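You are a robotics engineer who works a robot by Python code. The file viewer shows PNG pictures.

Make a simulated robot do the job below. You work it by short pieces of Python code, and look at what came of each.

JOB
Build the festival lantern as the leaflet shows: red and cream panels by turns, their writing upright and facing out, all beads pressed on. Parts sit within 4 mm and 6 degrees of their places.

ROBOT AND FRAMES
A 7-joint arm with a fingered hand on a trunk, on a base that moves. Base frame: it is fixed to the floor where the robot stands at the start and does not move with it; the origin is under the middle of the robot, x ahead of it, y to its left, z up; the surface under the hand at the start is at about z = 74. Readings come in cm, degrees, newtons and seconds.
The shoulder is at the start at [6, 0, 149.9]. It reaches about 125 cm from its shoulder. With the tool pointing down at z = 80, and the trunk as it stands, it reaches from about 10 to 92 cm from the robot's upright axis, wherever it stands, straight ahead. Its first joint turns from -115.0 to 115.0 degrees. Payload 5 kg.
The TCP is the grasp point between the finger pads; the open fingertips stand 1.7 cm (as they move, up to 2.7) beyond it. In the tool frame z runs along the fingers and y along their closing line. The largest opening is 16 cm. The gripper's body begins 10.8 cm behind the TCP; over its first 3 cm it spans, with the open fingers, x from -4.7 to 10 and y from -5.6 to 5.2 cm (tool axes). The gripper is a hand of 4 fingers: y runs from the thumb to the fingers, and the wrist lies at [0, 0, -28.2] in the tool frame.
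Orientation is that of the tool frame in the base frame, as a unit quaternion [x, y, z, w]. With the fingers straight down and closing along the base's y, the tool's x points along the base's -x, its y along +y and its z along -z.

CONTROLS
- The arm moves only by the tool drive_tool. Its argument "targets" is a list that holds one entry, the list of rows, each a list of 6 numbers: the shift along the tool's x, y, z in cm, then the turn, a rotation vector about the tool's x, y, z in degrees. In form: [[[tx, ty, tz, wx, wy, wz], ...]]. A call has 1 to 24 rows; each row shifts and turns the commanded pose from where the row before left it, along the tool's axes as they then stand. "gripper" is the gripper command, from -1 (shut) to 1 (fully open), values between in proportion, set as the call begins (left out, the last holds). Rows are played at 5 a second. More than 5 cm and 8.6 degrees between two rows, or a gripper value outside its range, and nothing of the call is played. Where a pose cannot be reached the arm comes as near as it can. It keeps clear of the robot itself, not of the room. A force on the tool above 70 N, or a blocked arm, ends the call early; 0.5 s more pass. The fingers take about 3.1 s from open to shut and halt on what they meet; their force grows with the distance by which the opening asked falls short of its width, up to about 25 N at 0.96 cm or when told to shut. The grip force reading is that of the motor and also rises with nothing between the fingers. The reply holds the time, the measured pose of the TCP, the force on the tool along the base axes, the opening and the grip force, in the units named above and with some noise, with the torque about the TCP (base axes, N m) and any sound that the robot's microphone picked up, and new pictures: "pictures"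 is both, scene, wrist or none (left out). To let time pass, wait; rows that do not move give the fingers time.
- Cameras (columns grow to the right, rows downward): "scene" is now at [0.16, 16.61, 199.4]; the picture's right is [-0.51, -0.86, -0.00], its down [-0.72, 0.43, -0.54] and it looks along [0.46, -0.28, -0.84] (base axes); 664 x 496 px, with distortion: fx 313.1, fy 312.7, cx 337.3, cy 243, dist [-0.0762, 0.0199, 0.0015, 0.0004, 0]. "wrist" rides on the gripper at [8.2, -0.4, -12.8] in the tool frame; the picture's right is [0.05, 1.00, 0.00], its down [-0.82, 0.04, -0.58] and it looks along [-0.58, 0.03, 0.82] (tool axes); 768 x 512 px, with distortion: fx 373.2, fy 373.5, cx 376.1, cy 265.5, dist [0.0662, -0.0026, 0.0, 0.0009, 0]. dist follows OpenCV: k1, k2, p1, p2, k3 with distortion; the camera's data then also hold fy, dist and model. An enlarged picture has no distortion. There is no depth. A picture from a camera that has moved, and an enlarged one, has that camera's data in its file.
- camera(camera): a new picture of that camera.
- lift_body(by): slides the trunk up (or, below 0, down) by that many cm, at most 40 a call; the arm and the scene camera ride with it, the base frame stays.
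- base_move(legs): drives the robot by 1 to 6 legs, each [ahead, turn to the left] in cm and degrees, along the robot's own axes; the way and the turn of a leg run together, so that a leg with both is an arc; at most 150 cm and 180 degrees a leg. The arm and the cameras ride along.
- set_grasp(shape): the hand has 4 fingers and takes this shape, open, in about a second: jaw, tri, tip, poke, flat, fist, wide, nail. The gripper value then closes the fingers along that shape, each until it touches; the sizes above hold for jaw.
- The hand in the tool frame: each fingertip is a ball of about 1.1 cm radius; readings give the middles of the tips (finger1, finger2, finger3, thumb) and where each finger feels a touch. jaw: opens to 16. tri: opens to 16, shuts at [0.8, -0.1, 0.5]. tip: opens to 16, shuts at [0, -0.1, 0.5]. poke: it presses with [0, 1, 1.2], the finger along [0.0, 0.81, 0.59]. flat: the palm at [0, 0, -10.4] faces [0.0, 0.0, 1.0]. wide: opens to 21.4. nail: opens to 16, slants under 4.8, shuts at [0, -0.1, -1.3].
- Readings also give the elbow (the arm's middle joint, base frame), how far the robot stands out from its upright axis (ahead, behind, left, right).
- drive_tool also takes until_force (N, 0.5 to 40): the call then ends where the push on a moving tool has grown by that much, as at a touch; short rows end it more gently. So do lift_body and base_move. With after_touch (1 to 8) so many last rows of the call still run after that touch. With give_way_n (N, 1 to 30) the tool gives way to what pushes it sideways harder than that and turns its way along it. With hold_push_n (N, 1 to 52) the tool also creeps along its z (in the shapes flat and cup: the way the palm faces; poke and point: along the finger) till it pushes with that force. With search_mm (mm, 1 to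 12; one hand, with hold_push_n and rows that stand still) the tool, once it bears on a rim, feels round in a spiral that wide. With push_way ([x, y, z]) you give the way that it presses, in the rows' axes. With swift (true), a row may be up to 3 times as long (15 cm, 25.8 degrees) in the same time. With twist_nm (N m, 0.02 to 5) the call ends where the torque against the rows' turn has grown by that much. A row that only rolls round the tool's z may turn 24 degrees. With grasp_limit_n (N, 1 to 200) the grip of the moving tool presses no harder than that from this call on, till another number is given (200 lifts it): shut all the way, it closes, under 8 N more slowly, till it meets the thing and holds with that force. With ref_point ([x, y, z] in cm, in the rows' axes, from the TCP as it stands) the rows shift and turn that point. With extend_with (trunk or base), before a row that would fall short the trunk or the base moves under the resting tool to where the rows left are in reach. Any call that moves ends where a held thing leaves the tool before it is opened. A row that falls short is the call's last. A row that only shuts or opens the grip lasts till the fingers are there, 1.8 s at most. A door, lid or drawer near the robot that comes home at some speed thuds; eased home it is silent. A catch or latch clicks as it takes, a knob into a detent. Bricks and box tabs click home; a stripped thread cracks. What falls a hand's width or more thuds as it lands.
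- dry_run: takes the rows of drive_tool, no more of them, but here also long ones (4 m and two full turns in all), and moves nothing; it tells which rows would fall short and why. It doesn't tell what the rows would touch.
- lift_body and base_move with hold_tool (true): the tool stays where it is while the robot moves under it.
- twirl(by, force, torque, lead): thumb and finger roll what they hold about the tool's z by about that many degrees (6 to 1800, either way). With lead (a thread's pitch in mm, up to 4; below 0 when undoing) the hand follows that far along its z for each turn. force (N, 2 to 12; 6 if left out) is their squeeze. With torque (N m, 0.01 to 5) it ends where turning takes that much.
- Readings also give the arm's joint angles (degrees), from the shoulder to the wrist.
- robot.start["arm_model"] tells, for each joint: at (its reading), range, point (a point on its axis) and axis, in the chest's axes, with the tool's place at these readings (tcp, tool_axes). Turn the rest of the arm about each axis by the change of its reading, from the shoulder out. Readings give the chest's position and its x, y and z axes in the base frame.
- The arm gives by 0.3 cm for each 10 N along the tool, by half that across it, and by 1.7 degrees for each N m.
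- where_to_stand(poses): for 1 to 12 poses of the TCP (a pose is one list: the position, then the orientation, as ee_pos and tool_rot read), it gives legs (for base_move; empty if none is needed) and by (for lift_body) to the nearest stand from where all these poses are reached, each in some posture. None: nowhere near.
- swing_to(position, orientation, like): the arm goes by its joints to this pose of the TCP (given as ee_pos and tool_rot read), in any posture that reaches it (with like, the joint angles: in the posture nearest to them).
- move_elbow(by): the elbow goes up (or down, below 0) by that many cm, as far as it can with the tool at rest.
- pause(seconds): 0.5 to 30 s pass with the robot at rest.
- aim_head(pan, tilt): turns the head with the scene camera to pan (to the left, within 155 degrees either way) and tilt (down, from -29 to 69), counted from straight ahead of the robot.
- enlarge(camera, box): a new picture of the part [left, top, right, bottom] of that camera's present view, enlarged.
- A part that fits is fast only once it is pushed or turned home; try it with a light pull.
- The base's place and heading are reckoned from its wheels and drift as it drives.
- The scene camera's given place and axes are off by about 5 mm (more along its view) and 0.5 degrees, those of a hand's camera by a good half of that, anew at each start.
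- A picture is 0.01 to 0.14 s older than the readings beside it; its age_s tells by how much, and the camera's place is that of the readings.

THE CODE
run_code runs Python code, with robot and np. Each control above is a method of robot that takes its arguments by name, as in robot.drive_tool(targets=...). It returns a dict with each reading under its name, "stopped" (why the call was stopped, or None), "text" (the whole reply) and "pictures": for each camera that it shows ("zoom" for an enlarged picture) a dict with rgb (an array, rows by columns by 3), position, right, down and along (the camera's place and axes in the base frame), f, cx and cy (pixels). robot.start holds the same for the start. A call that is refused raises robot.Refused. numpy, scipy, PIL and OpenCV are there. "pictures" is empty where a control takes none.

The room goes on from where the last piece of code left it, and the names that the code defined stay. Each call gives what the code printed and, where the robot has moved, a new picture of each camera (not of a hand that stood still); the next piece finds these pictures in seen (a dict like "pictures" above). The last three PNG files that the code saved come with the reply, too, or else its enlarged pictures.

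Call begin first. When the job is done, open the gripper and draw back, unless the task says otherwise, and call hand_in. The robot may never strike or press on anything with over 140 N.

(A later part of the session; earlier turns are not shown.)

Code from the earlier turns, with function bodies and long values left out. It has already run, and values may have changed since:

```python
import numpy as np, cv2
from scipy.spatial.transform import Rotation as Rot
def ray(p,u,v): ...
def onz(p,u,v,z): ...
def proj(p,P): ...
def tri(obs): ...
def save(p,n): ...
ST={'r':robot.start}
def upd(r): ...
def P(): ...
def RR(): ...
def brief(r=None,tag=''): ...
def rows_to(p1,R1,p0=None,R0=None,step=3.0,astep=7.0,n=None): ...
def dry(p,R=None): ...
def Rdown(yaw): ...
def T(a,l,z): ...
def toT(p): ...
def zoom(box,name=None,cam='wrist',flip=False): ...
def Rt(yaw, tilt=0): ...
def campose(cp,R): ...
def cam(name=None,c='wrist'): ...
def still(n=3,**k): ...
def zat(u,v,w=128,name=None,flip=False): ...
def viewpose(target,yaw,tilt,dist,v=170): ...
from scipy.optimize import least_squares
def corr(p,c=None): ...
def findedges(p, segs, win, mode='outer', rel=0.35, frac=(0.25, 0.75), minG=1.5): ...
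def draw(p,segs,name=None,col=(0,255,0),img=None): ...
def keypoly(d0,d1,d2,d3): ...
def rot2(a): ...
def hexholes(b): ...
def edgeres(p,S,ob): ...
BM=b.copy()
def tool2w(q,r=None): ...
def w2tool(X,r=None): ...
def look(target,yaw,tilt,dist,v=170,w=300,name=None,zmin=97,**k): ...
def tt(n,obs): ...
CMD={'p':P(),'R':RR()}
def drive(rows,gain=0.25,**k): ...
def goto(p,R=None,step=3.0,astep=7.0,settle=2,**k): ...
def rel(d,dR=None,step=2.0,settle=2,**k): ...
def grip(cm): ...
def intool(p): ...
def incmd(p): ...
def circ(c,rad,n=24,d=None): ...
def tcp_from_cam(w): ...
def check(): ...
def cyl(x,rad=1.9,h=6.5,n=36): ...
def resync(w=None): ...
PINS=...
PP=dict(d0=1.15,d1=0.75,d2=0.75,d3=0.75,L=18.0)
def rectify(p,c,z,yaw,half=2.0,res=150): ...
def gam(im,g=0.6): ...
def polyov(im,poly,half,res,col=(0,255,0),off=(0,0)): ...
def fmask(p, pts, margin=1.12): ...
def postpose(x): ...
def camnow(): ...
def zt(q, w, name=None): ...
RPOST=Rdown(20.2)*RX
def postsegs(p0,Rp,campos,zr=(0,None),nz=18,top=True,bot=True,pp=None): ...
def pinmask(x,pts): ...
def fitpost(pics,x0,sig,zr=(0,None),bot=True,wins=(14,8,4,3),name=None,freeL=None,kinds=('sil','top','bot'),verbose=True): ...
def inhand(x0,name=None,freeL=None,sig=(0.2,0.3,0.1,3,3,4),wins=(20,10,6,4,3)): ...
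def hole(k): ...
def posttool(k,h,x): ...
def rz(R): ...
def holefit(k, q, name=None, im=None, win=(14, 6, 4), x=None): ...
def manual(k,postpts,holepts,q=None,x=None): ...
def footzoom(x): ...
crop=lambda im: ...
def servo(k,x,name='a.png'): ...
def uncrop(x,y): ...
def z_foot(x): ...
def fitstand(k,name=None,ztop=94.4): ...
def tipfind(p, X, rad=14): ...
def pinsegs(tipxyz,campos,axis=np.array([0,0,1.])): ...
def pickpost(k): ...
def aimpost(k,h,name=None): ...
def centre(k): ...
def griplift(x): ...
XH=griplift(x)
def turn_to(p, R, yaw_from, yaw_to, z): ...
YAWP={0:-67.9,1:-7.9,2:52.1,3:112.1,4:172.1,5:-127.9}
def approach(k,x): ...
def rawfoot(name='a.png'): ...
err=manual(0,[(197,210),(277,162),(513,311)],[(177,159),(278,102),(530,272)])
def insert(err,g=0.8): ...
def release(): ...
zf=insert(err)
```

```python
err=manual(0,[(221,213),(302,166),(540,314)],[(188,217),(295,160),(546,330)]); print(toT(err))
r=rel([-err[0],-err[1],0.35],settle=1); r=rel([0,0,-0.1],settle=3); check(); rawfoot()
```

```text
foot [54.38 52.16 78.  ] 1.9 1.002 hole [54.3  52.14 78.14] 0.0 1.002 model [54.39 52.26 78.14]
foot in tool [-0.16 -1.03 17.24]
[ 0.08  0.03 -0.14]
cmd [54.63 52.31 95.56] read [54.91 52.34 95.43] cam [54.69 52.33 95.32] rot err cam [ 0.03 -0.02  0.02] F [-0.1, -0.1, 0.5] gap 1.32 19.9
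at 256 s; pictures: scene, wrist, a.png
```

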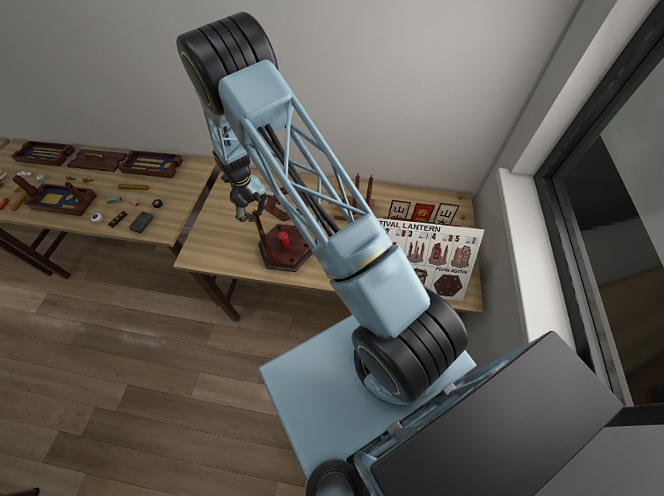

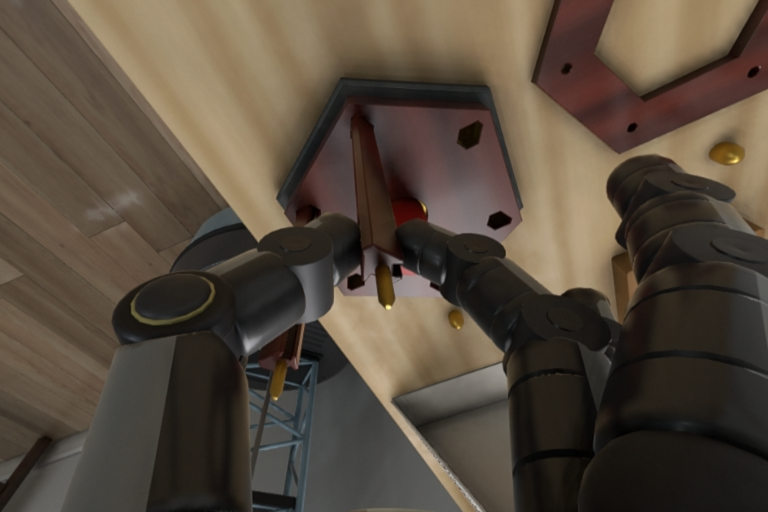

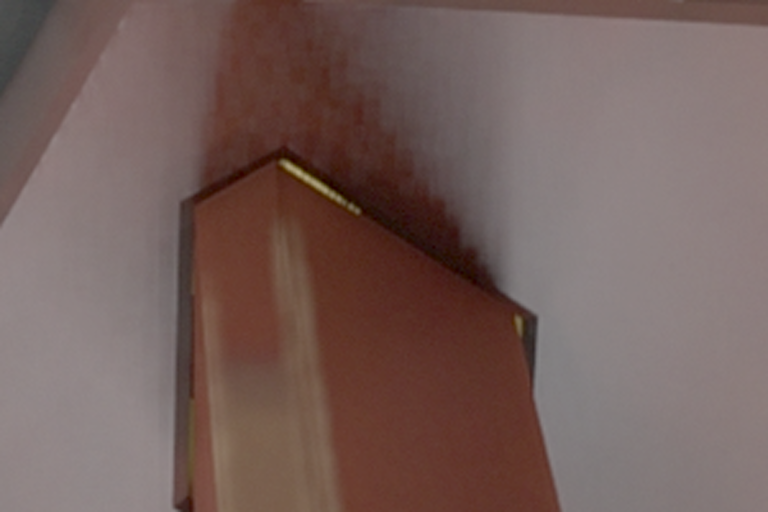

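```python
PP['L']=18.2
d=CMD['R'].apply([-0.09,0,0]); r=rel([d[0],d[1],0],settle=3); rawfoot()
zf=insert(np.zeros(3))
if zf<76.6: release()
```

```text
STOPPED/RESYNC: stopped in row 5: the force on the tool changed by as much as was asked; the commanded pose now lies on the row's line, as far along as the tool got [ 0.1   0.01  2.51  0.02 -0.08 -0.  ] []
cmd [54.66 52.25 95.22] read [54.68 52.24 95.27] cam [54.63 52.24 95.16] rot err cam [-0.    0.01  0.  ] F [0.3, 0.2, 1.8] gap 1.32 19.6
[-0.11, -0.37, 1.62] foot z 77.99017854214486
at 260 s; pictures: scene, wrist, a.png, b.png
```

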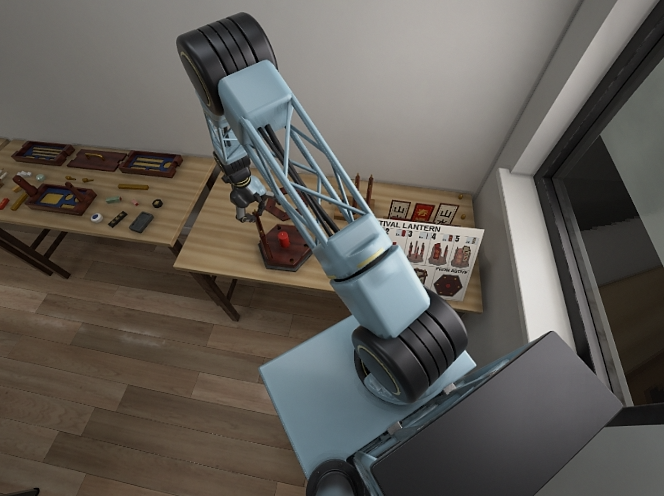

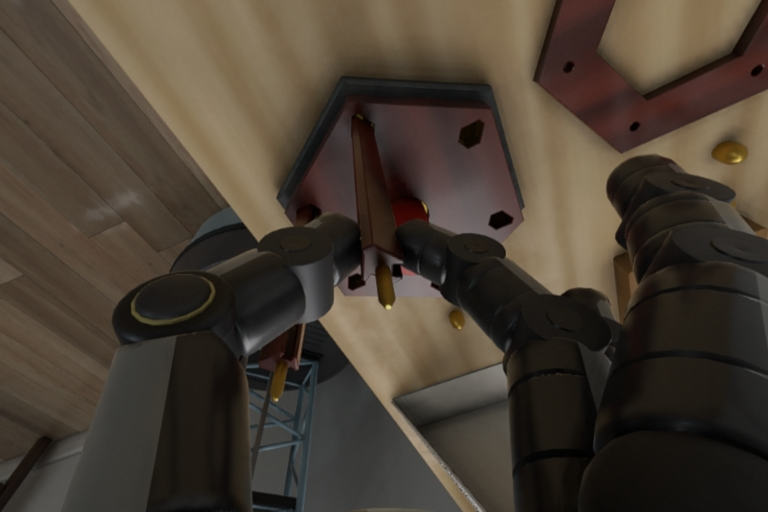

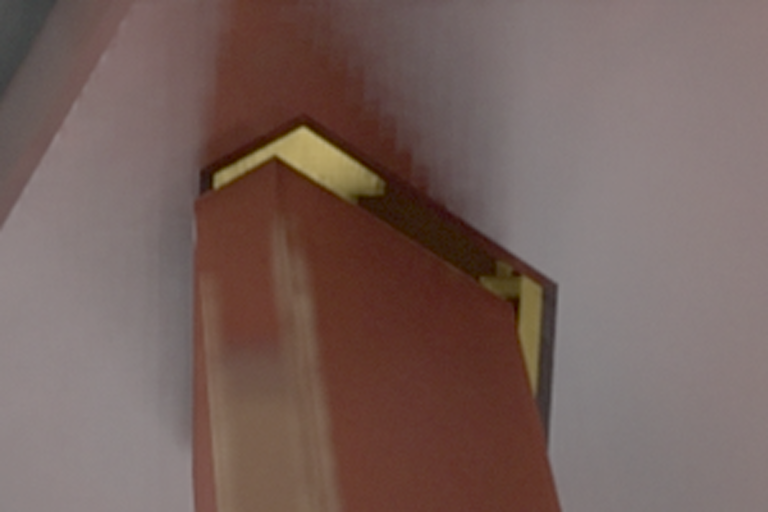

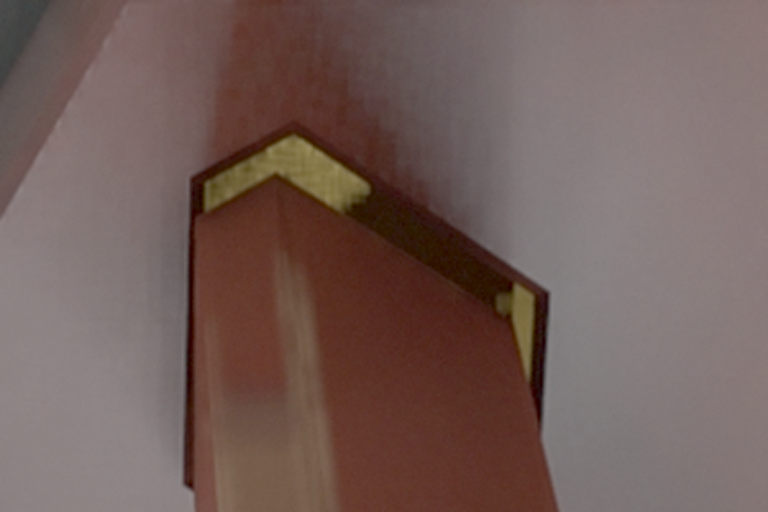

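```python
def greyz(q): return cv2.GaussianBlur(cv2.cvtColor(gam(q['rgb'],0.6),cv2.COLOR_RGB2GRAY).astype(np.float32),(0,0),1.0)
def basefit(q,ks,x0=np.zeros(3),wins=(10,5,3),name=None,pose=None):
    # q tool-frame zoom; returns (dx,dy,dz) of the base as seen, given camera pose
    w,p_,R_=camnow() if pose is None else pose
    S0=hexholes(BM); S0=np.concatenate([S0[6*k:6*k+6] for k in ks])
    segs=lambda d:R_.inv().apply((S0+d).reshape(-1,3)-p_).reshape(-1,2,3)
    d=x0.copy()
    for it,wn in enumerate(wins):
        ob=findedges(q,segs(d),wn,'max' if it==0 else 'outer')
        s=least_squares(lambda d:np.r_[edgeres(q,segs(d),ob),d[2]/0.02],d,loss='soft_l1'); d=s.x
    if name: draw(q,segs(d),name)
    return d,p_,R_
def where(k=0):
    q=intool(zat(470,150,160)); d,p_,R_=basefit(q,[5],name='c.png')
    return R_.inv().apply(hole(k)+d-p_)
print('start',where())
r=rel([0,0,0.5],settle=0); 
for i in range(5): print(ST['r']['t'],where(),toT(camnow()[1])); still(2)
for dd in [[0.15,0,0],[0,0.1,0],[0,0,-0.2]]:
    r=rel(CMD['R'].apply([dd[0],dd[1],0])+[0,0,dd[2]],settle=0); print('step',dd)
    for i in range(4): print(ST['r']['t'],where(),toT(camnow()[1])); still(2)
rawfoot()
```

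```text
start [-0.05 -1.1  16.98]
260.9 [-0.05 -1.1  17.51] [54.53 52.28 95.69]
261.3 [-0.07 -1.1  17.48] [54.55 52.31 95.66]
261.8 [-0.08 -1.1  17.48] [54.55 52.31 95.66]
262.3 [-0.08 -1.11 17.48] [54.55 52.31 95.66]
262.8 [-0.08 -1.1  17.48] [54.55 52.31 95.66]
step [0.15, 0, 0]
264.0 [-0.19 -1.13 17.45] [54.63 52.47 95.63]
264.4 [-0.22 -1.13 17.45] [54.64 52.48 95.63]
264.9 [-0.22 -1.13 17.45] [54.63 52.47 95.63]
265.4 [-0.22 -1.13 17.45] [54.63 52.47 95.63]
step [0, 0.1, 0]
266.4 [-0.24 -1.26 17.52] [54.83 52.39 95.71]
266.9 [-0.22 -1.25 17.51] [54.81 52.37 95.7 ]
267.4 [-0.22 -1.25 17.51] [54.81 52.37 95.7 ]
267.9 [-0.23 -1.25 17.51] [54.81 52.38 95.7 ]
step [0, 0, -0.2]
268.9 [-0.23 -1.24 17.25] [54.83 52.27 95.44]
269.4 [-0.23 -1.24 17.27] [54.81 52.27 95.46]
269.9 [-0.22 -1.24 17.27] [54.81 52.26 95.46]
270.4 [-0.22 -1.23 17.27] [54.81 52.26 95.46]
at 271 s; pictures: scene, wrist, c.png, a.png
```

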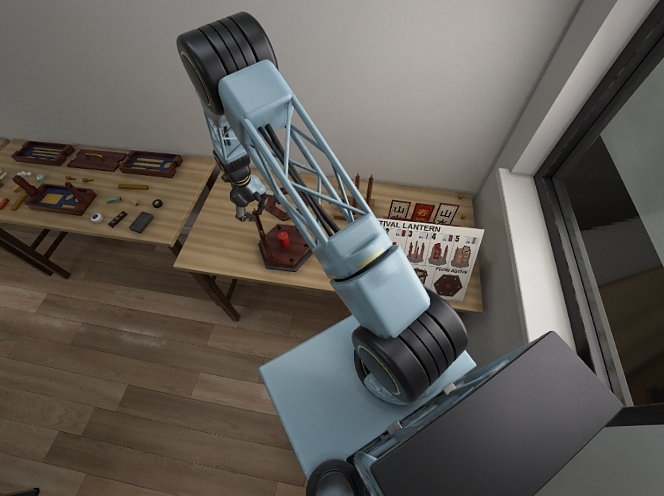

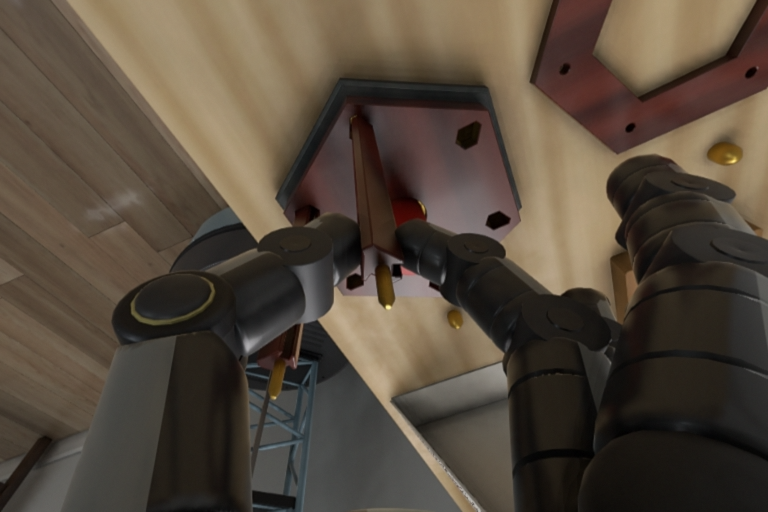

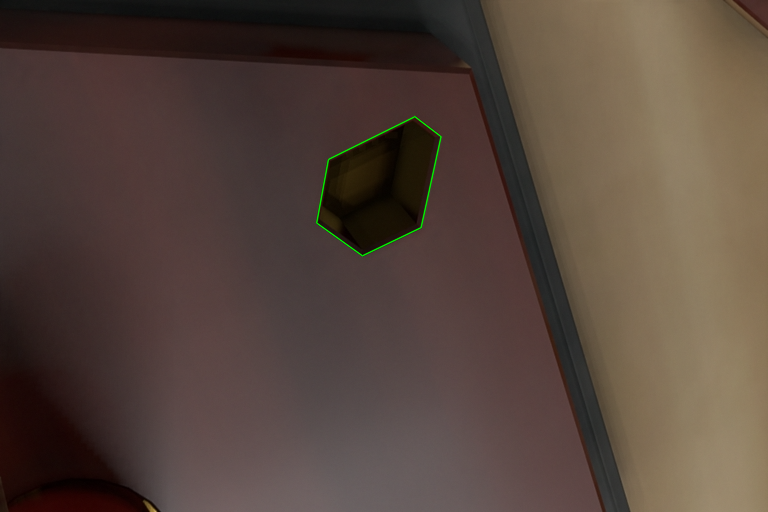

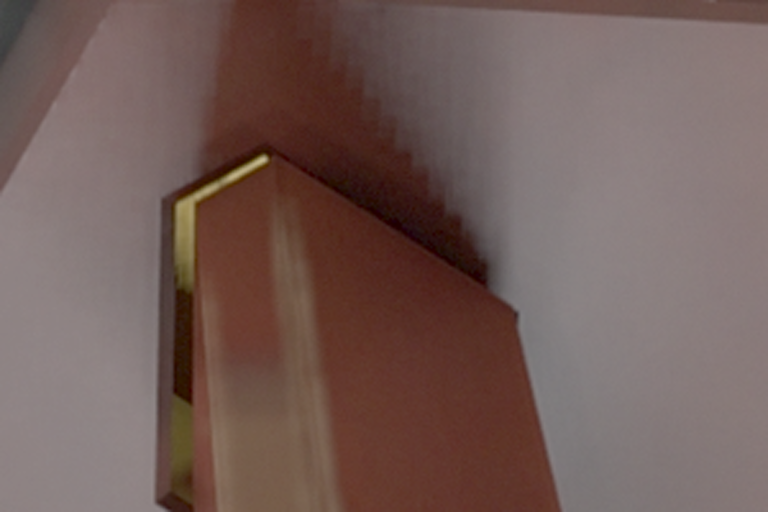

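```python
err=manual(0,[(197,204),(275,156),(515,311)],[(162,199),(268,143),(519,313)]); print(toT(err))
r=rel([-err[0],-err[1],0],settle=4); print(where()); rawfoot()
```

```text
foot [54.48 52.26 78.29] 1.0 1.006 hole [54.38 52.21 78.14] -0.1 1.005 model [54.39 52.26 78.14]
foot in tool [-0.14 -1.15 17.13]
[0.1  0.05 0.15]
[-0.07 -1.15 17.32]
at 272 s; pictures: scene, wrist, c.png, a.png
```

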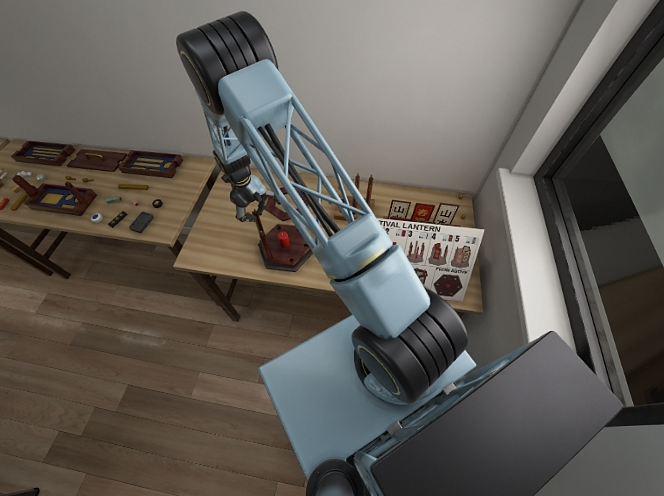

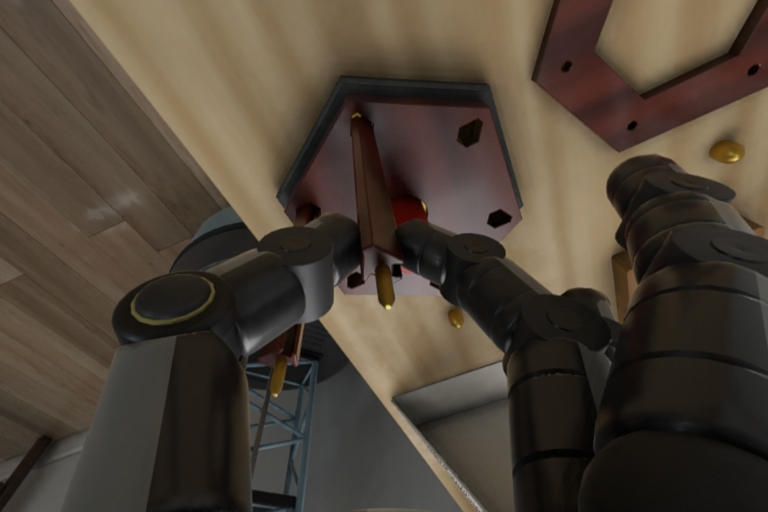

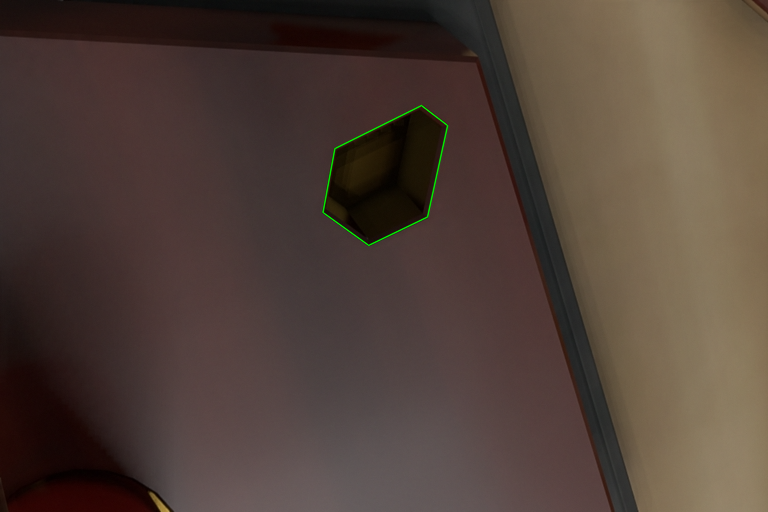

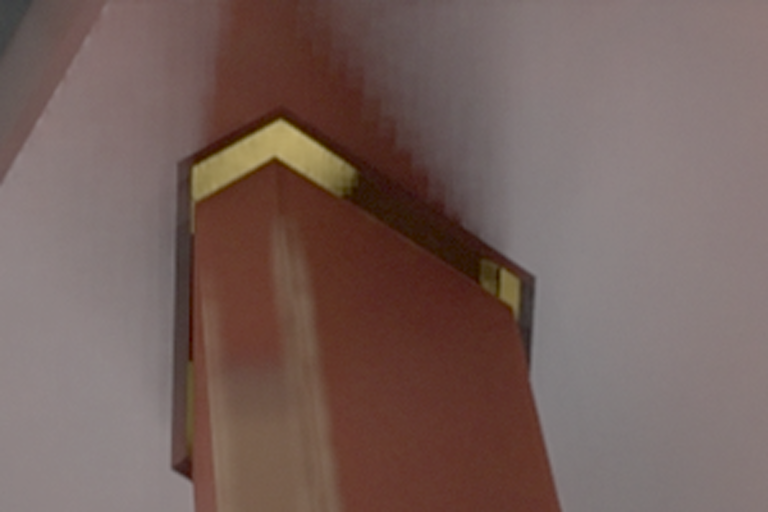

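```python
d=CMD['R'].apply([0.04,0,0]); r=rel([d[0],d[1],0],settle=4); print(where()); rawfoot()
zf=insert(np.zeros(3))
if zf<76.7: release()
```

```text
[-0.08 -1.15 17.32]
STOPPED/RESYNC: stopped in row 21: the force on the tool changed by as much as was asked; the commanded pose now lies on the row's line, as far along as the tool got [0.15 0.06 0.83 0.12 0.07 0.16] []
cmd [54.79 52.36 93.55] read [54.81 52.23 93.48] cam [54.67 52.36 93.41] rot err cam [ 0.04  0.01 -0.06] F [-0.8, -0.5, 0.7] gap 1.29 20.1
[-0.18, 0.43, 1.08] foot z 76.24317237562002
at 285 s; pictures: scene, wrist, c.png, a.png, b.png
```

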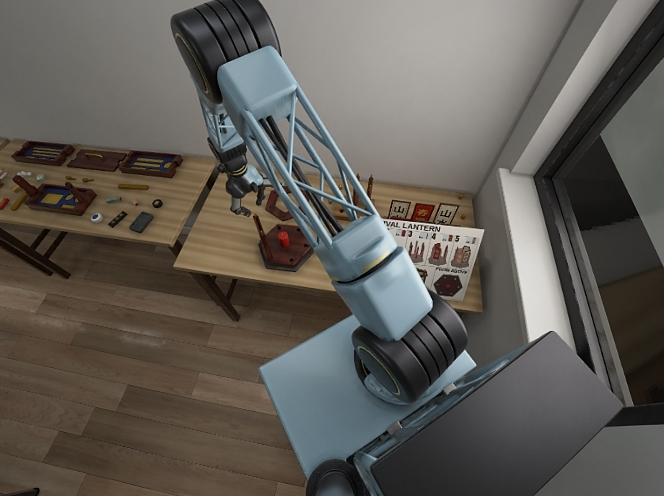

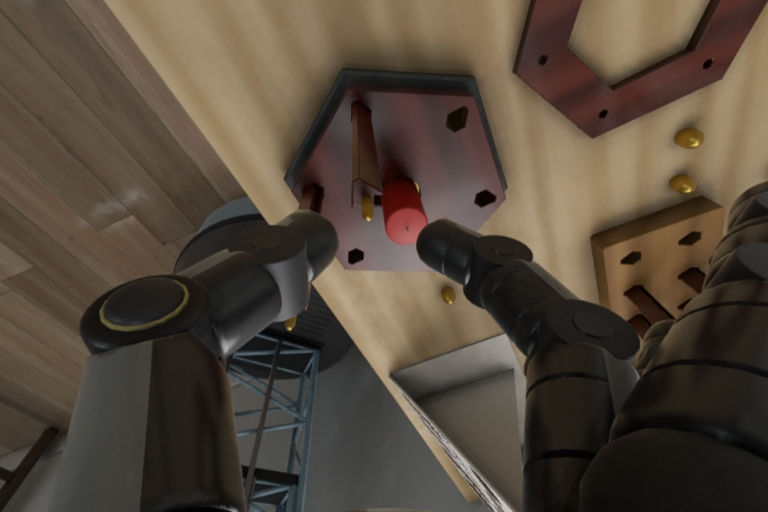

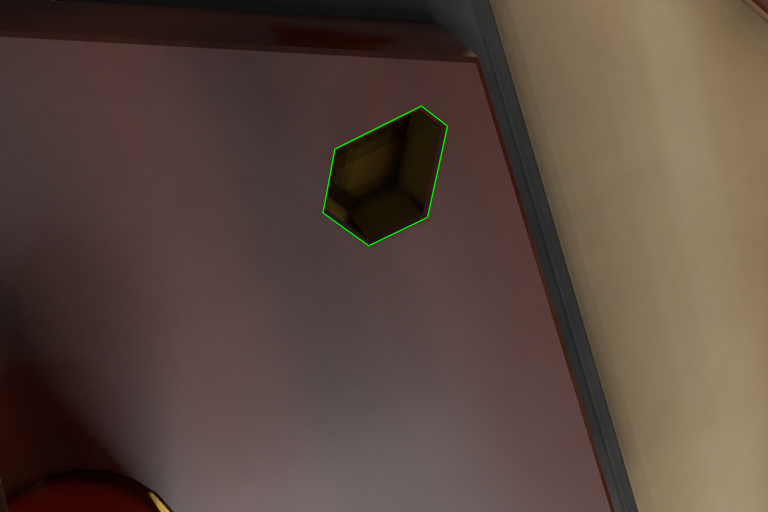

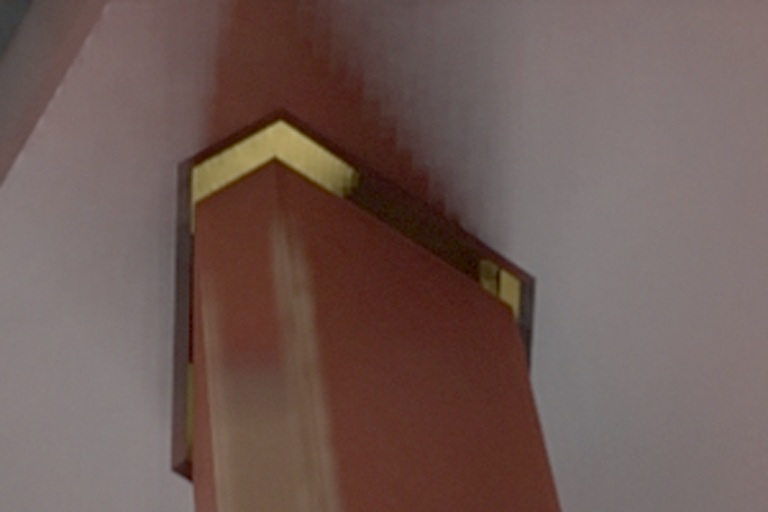

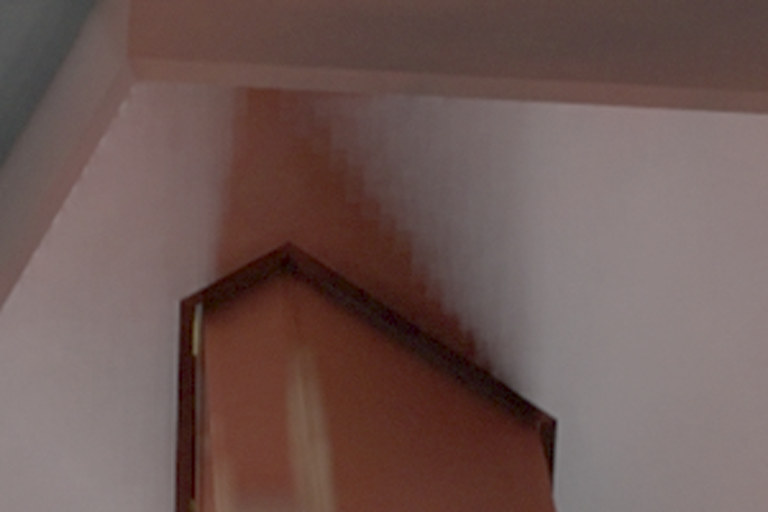

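```python
def pickpost(k,yawnow):
    goto([*CMD['p'][:2],103],settle=0)
    turn_to(PINS[k],RPOST,yawnow,20.2,103)
    goto(PINS[k]+[0,0,4.5],RPOST,settle=3)
    d,x=aimpost(k,2.8); print(toT(d))
    assert np.abs(d[:2]).max()<0.7
    r=rel(d,step=1,until_force=3,settle=3); assert not r['stopped']
    d,x=aimpost(k,0); print(toT(d))
    assert np.abs(d[:2]).max()<0.4
    r=rel(d,step=0.6,until_force=3,settle=3); assert not r['stopped']
    return centre(k)
def approach(k,x):
    p,R=posttool(k,1.0,x); turn_to(p,R,20.2,YAWP[k],115.5)
    r=goto(p+[0,0,17],R,step=2.5,settle=0)
    r=goto(p+[0,0,6],R,step=1.0,until_force=4,settle=3); assert not r['stopped']
    x=inhand(x,'b.png',sig=(0.05,0.2,0.01,1.5,0.3,0.3),wins=(26,12,6,4,3))
    p,R=posttool(k,0.9,x)
    r=goto(p,R,step=0.7,settle=3,until_force=3); assert not r['stopped']; print(r['joint angles'])
    w,p_,R_=camnow(); p0,Rp=postpose(x); foot=p_+R_.apply(p0+Rp.apply([0,0,-PP['L']])); err=foot-hole(k); print('by pose',toT(err))
    r=rel([-err[0],-err[1],0.4-err[2]],step=0.3,settle=4,until_force=3)
    return x
x=pickpost('BM',-67.9); XH=griplift(x); XH=approach(5,XH); rawfoot('c.png')
```

```text
x [-0.03  0.01  4.61  0.15  0.81 -0.6 ] top [81.66 17.82 92.8 ] [ 0.13  0.11 -2.91]
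x [ 0.15  0.08  1.64  0.12  0.78 -0.49] top [81.72 17.83 92.8 ] [-0.07  0.16 -2.73]
x [ 0.01  0.1  -1.09  0.08  0.59 -0.37] top [81.7  17.92 92.81] [-0.02 -0.02 -0.01]
[[3.07, 9.5, 0.41], [-0.03, 1.47, 0.58], [-2.98, 9.8, 0.34], [-0.02, -1.83, 0.46]] [None, [-0.02, 0.81, 0.47], None, [0.05, -0.83, 0.41]] [0.11, 0.16, -0.09] 1.17
fit [-0.09  0.05 -1.1   0.01  0.28  0.66 18.2 ] med 0.7 n 42
foot in tool [ 0.01 -0.84 17.08]
fit [-0.1   0.09 -1.1   1.13  0.34  0.94 18.2 ] med 0.27 n 42
foot in tool [ 0.03 -1.16 17.05]
[-6.6, 56.7, -9.3, 89.0, 7.9, 37.5, 122.0]
by pose [-0.03 -0.05  0.97]
at 319 s; pictures: scene, wrist, a.png, b.png, c.png
```

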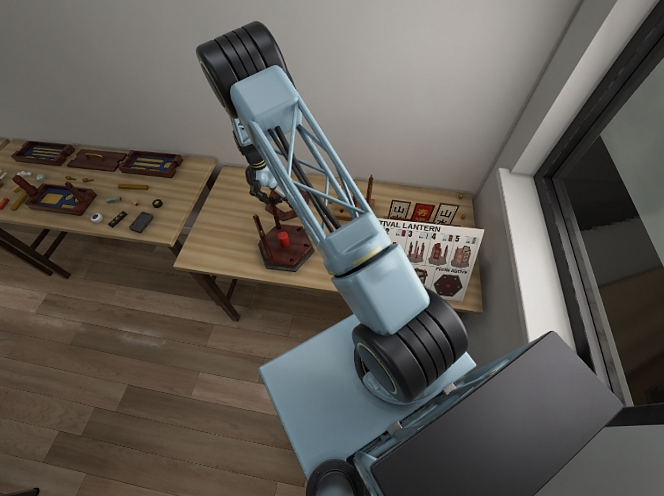

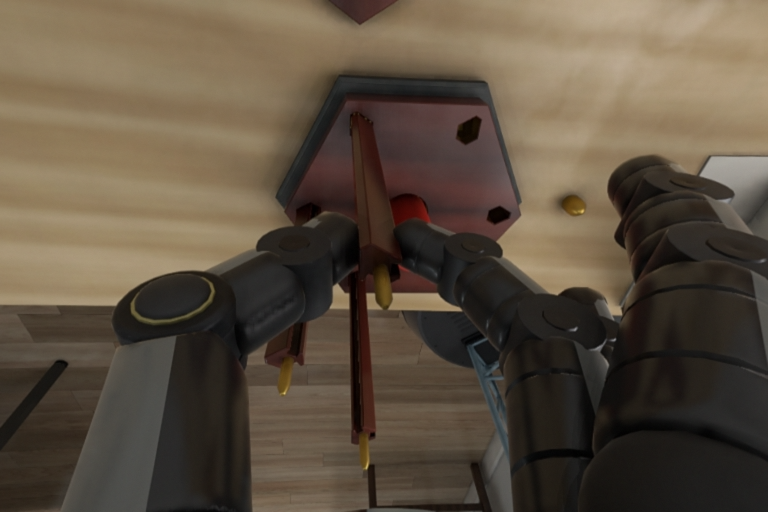

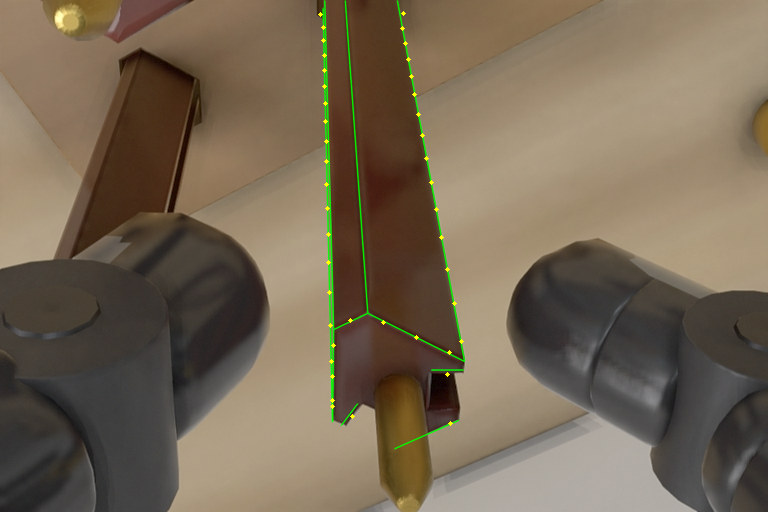

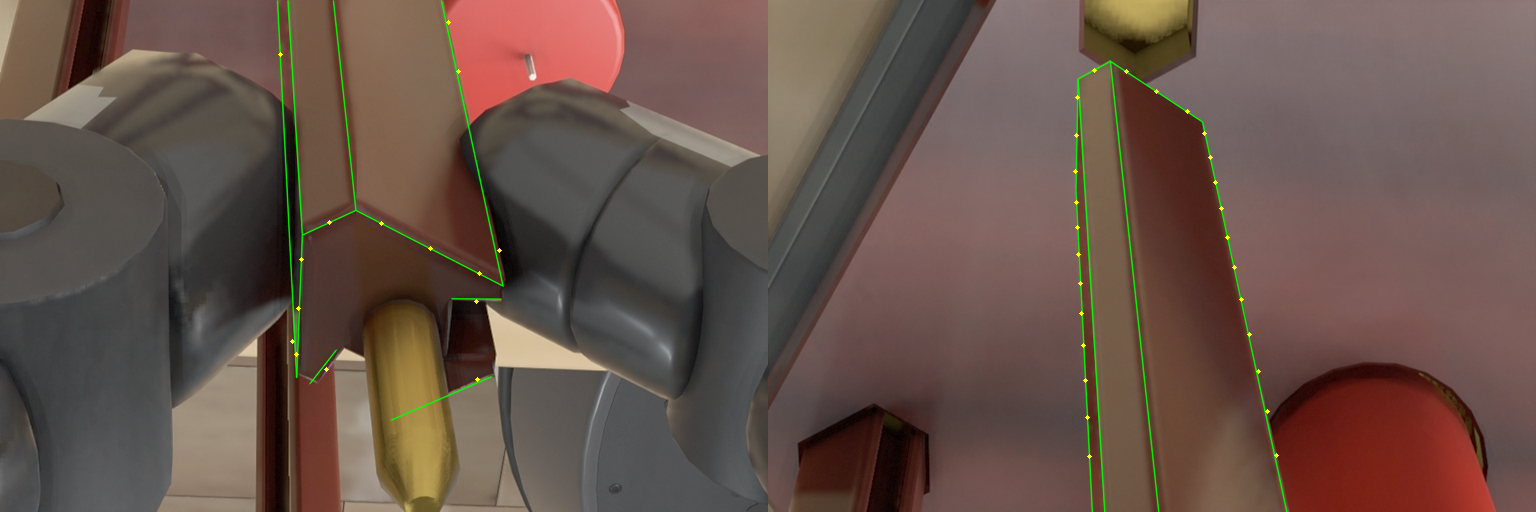

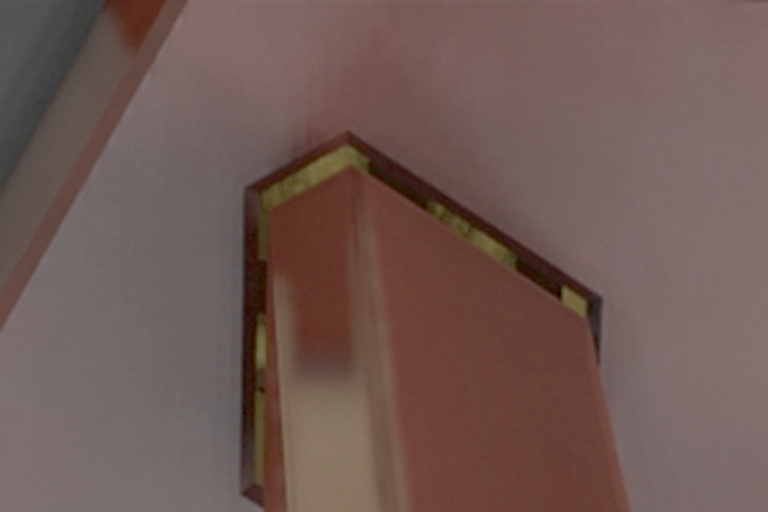

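```python
err=manual(5,[(271,209),(354,165),(587,318)],[(245,188),(348,130),(602,298)]); print(toT(err))
zf=insert(err,0.5)
if zf<76.7: release()
```

```text
foot [61.76 48.18 78.5 ] -0.3 0.99 hole [61.71 48.2  78.14] -0.1 1.004 model [61.8  48.11 78.14]
foot in tool [ 0.03 -1.15 17.05]
[ 0.05 -0.02  0.36]
STOPPED/RESYNC: stopped in row 6: the force on the tool changed by as much as was asked; the commanded pose now lies on the row's line, as far along as the tool got [ 0.08 -0.09  2.31 -0.08 -0.08 -0.27] []
cmd [61.92 48.14 95.1 ] read [61.91 48.06 95.28] cam [61.93 48.12 95.13] rot err cam [ 0.04 -0.07  0.07] F [0.5, -0.3, 1.0] gap 1.14 20.3
[-0.54, 0.01, 0.99] foot z 78.04114520874825
at 322 s; pictures: scene, wrist, b.png
```

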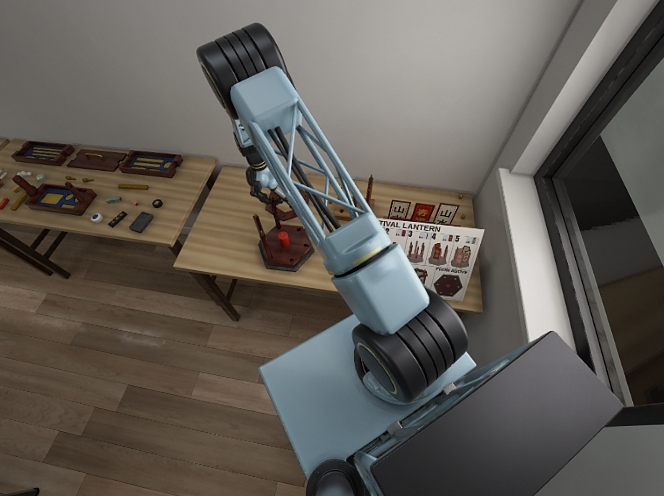

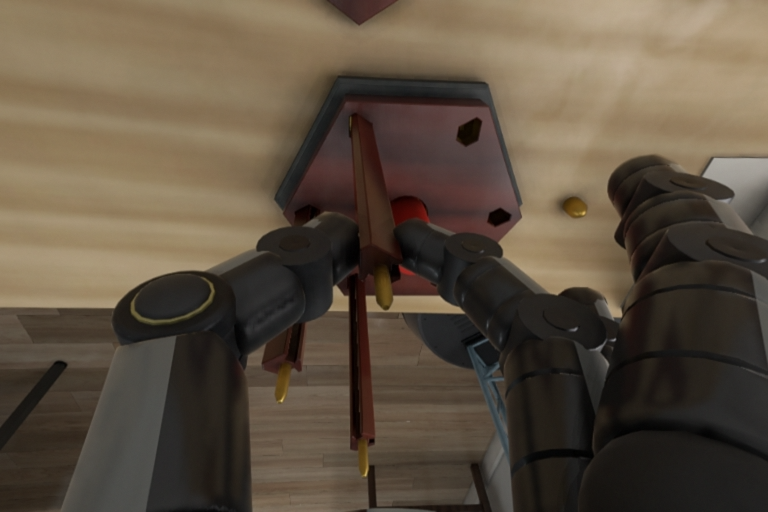

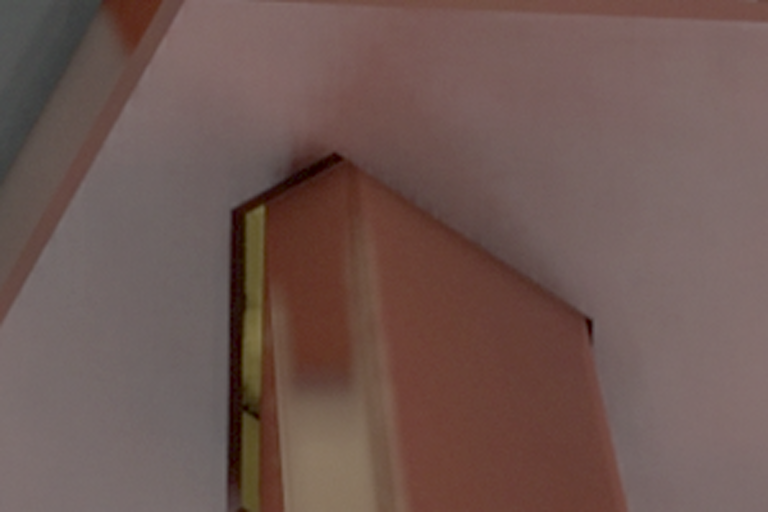

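```python
def cornerfit(k,name=None):
    # track the base through its top outline next to socket k (two edges) plus the socket's own outline
    return None
def where(k):
    q=intool(zat(470,150,160)); d,p_,R_=basefit(q,[(k-1)%6],name=name_c)
    return hole(k)+d,p_,R_
name_c=None
def calib(k,postpts,holepts):
    err=manual(k,postpts,holepts); H,p_,R_=where(k)
    FT['foot']=R_.inv().apply(H+err-p_); print('err',toT(err),'foot ref',FT['foot']); return err
FT={}
def footerr(k):
    H,p_,R_=where(k); return p_+R_.apply(FT['foot'])-H
def close_loop(k,h=0.2,n=6,tol=0.04):
    for i in range(n):
        e=footerr(k); print(' e',toT(e))
        if np.linalg.norm(e[:2])<tol and abs(e[2]-h)<0.15: return e
        rel([-0.7*e[0],-0.7*e[1],(h-e[2])*0.8 if abs(e[2]-h)>0.1 else 0],settle=3)
    return footerr(k)
def tryinsert(k,tries=3):
    for t in range(tries):
        e=close_loop(k)
        zf=insert(np.zeros(3))
        if zf<76.7: return True
        if zf<77.7: return False
        print('on rim',toT(footerr(k))); rel([0,0,0.5],settle=3)
    return False
err=calib(5,[(269,206),(351,163),(585,317)],[(232,209),(336,151),(594,320)])
rel([0,0,0.5],settle=3)
ok=tryinsert(5,2)
if ok: release()
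```

```text
foot [61.91 48.11 78.04] -0.4 0.992 hole [61.87 48.19 78.14] 0.1 1.004 model [61.8  48.11 78.14]
foot in tool [ 0.04 -1.17 17.05]
err [ 0.05 -0.07 -0.1 ] foot ref [ 0.04 -1.2  17.04]
 e [ 0.05 -0.05  0.34]
 e [-0.04 -0.06  0.22]
 e [-0.04  0.08  0.28]
 e [0.07 0.08 0.31]
 e [-0.01 -0.07  0.22]
 e [-0.01  0.03  0.25]
STOPPED/RESYNC: stopped in row 20: the force on the tool changed by as much as was asked; the commanded pose now lies on the row's line, as far along as the tool got [ 0.09  0.11  0.7   0.06 -0.01 -0.16] []
cmd [61.9  48.26 93.4 ] read [61.9  48.18 93.43] cam [61.73 48.22 93.41] rot err cam [ 0.02 -0.03 -0.01] F [0.0, 0.6, 0.1] gap 1.14 19.9
[0.05, 0.03, 1.31] foot z 76.31754380359065
at 339 s; pictures: scene, wrist, b.png
```

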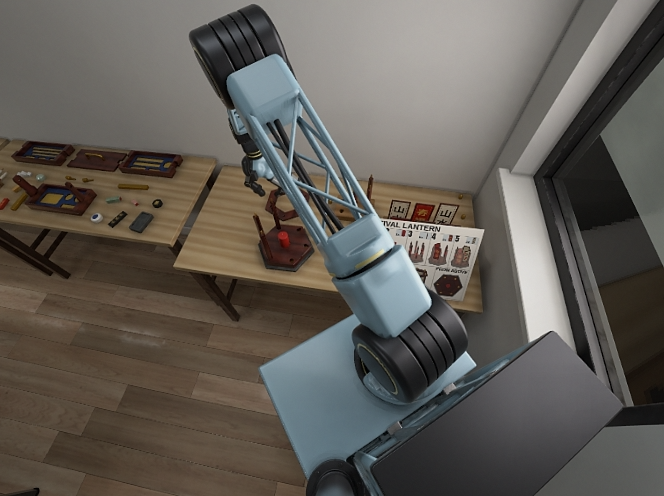

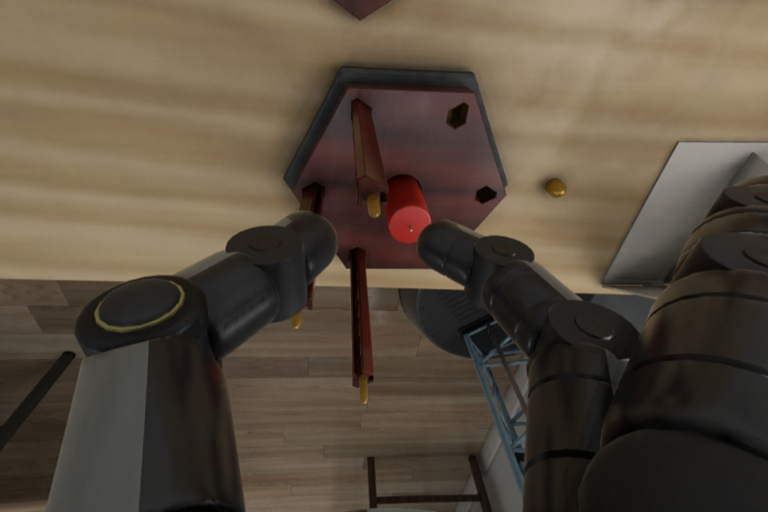

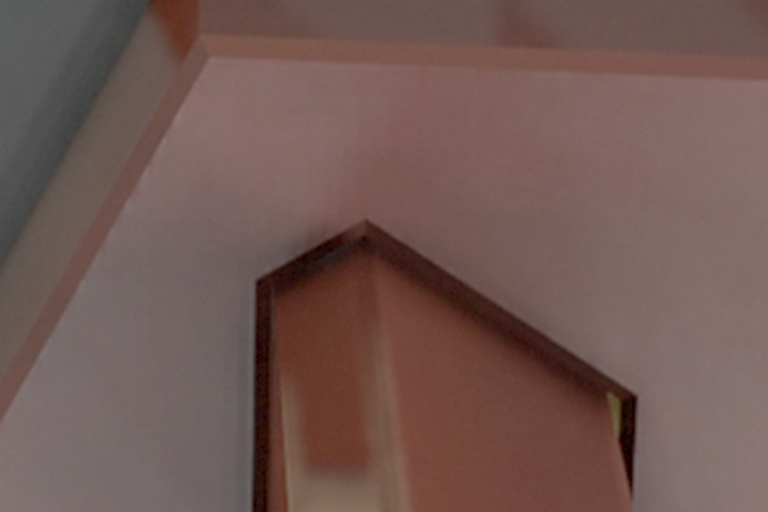

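```python
def close_loop(k,h=0.2,n=7,tol=0.045):
    for i in range(n):
        e=footerr(k); print(' e',toT(e),end='')
        if np.linalg.norm(e[:2])<tol and abs(e[2]-h)<0.15: print(); return e
        assert np.linalg.norm(e[:2])<0.5
        rel([-0.55*e[0],-0.55*e[1],(h-e[2])*0.8 if abs(e[2]-h)>0.1 else 0],settle=3)
    print(); return footerr(k)
def setfoot(x):
    p0,Rp=postpose(x); FT['foot']=p0+Rp.apply([0,0,-PP['L']])
x=pickpost('FM',-127.9); XH=griplift(x); XH=approach(4,XH); setfoot(XH)
e=close_loop(4); rawfoot('c.png')
```

```text
x [-0.08 -0.11  4.5  -0.1   0.23  0.8 ] top [75.67 18.1  92.81] [ 0.08 -0.03 -2.8 ]
x [ 0.04 -0.07  1.7  -0.07  0.36  0.16] top [75.61 18.05 92.8 ] [-0.06 -0.03 -2.81]
x [ 0.03  0.13 -1.08 -0.14  0.39 -0.5 ] top [75.7  17.91 92.8 ] [-0.02  0.01 -0.02]
[[3.0, 9.7, 0.38], [-0.1, 1.44, 0.49], [-3.02, 9.92, 0.26], [-0.02, -1.8, 0.27]] [None, [0.06, 0.72, 0.54], None, [0.07, -0.84, 0.26]] [-0.12, -0.27, -0.27] 1.39
fit [-0.07 -0.02 -1.08 -0.71 -0.07  1.41 18.2 ] med 0.5 n 41
foot in tool [-0.07 -0.69 17.11]
fit [-0.09  0.1  -1.08  0.72 -0.06  1.41 18.2 ] med 0.22 n 41
foot in tool [-0.09 -1.02 17.09]
[43.1, 70.4, 54.4, 96.9, -67.7, 56.6, -134.1]
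by pose [-0.15  0.11  0.9 ]
 e [-0.01 -0.14  0.43] e [ 0.02 -0.13  0.28] e [-0.06  0.    0.22] e [-0.06  0.    0.22] e [0.06 0.   0.15] e [0.06 0.   0.15] e [0.05 0.   0.15]
at 383 s; pictures: scene, wrist, a.png, b.png, c.png
```

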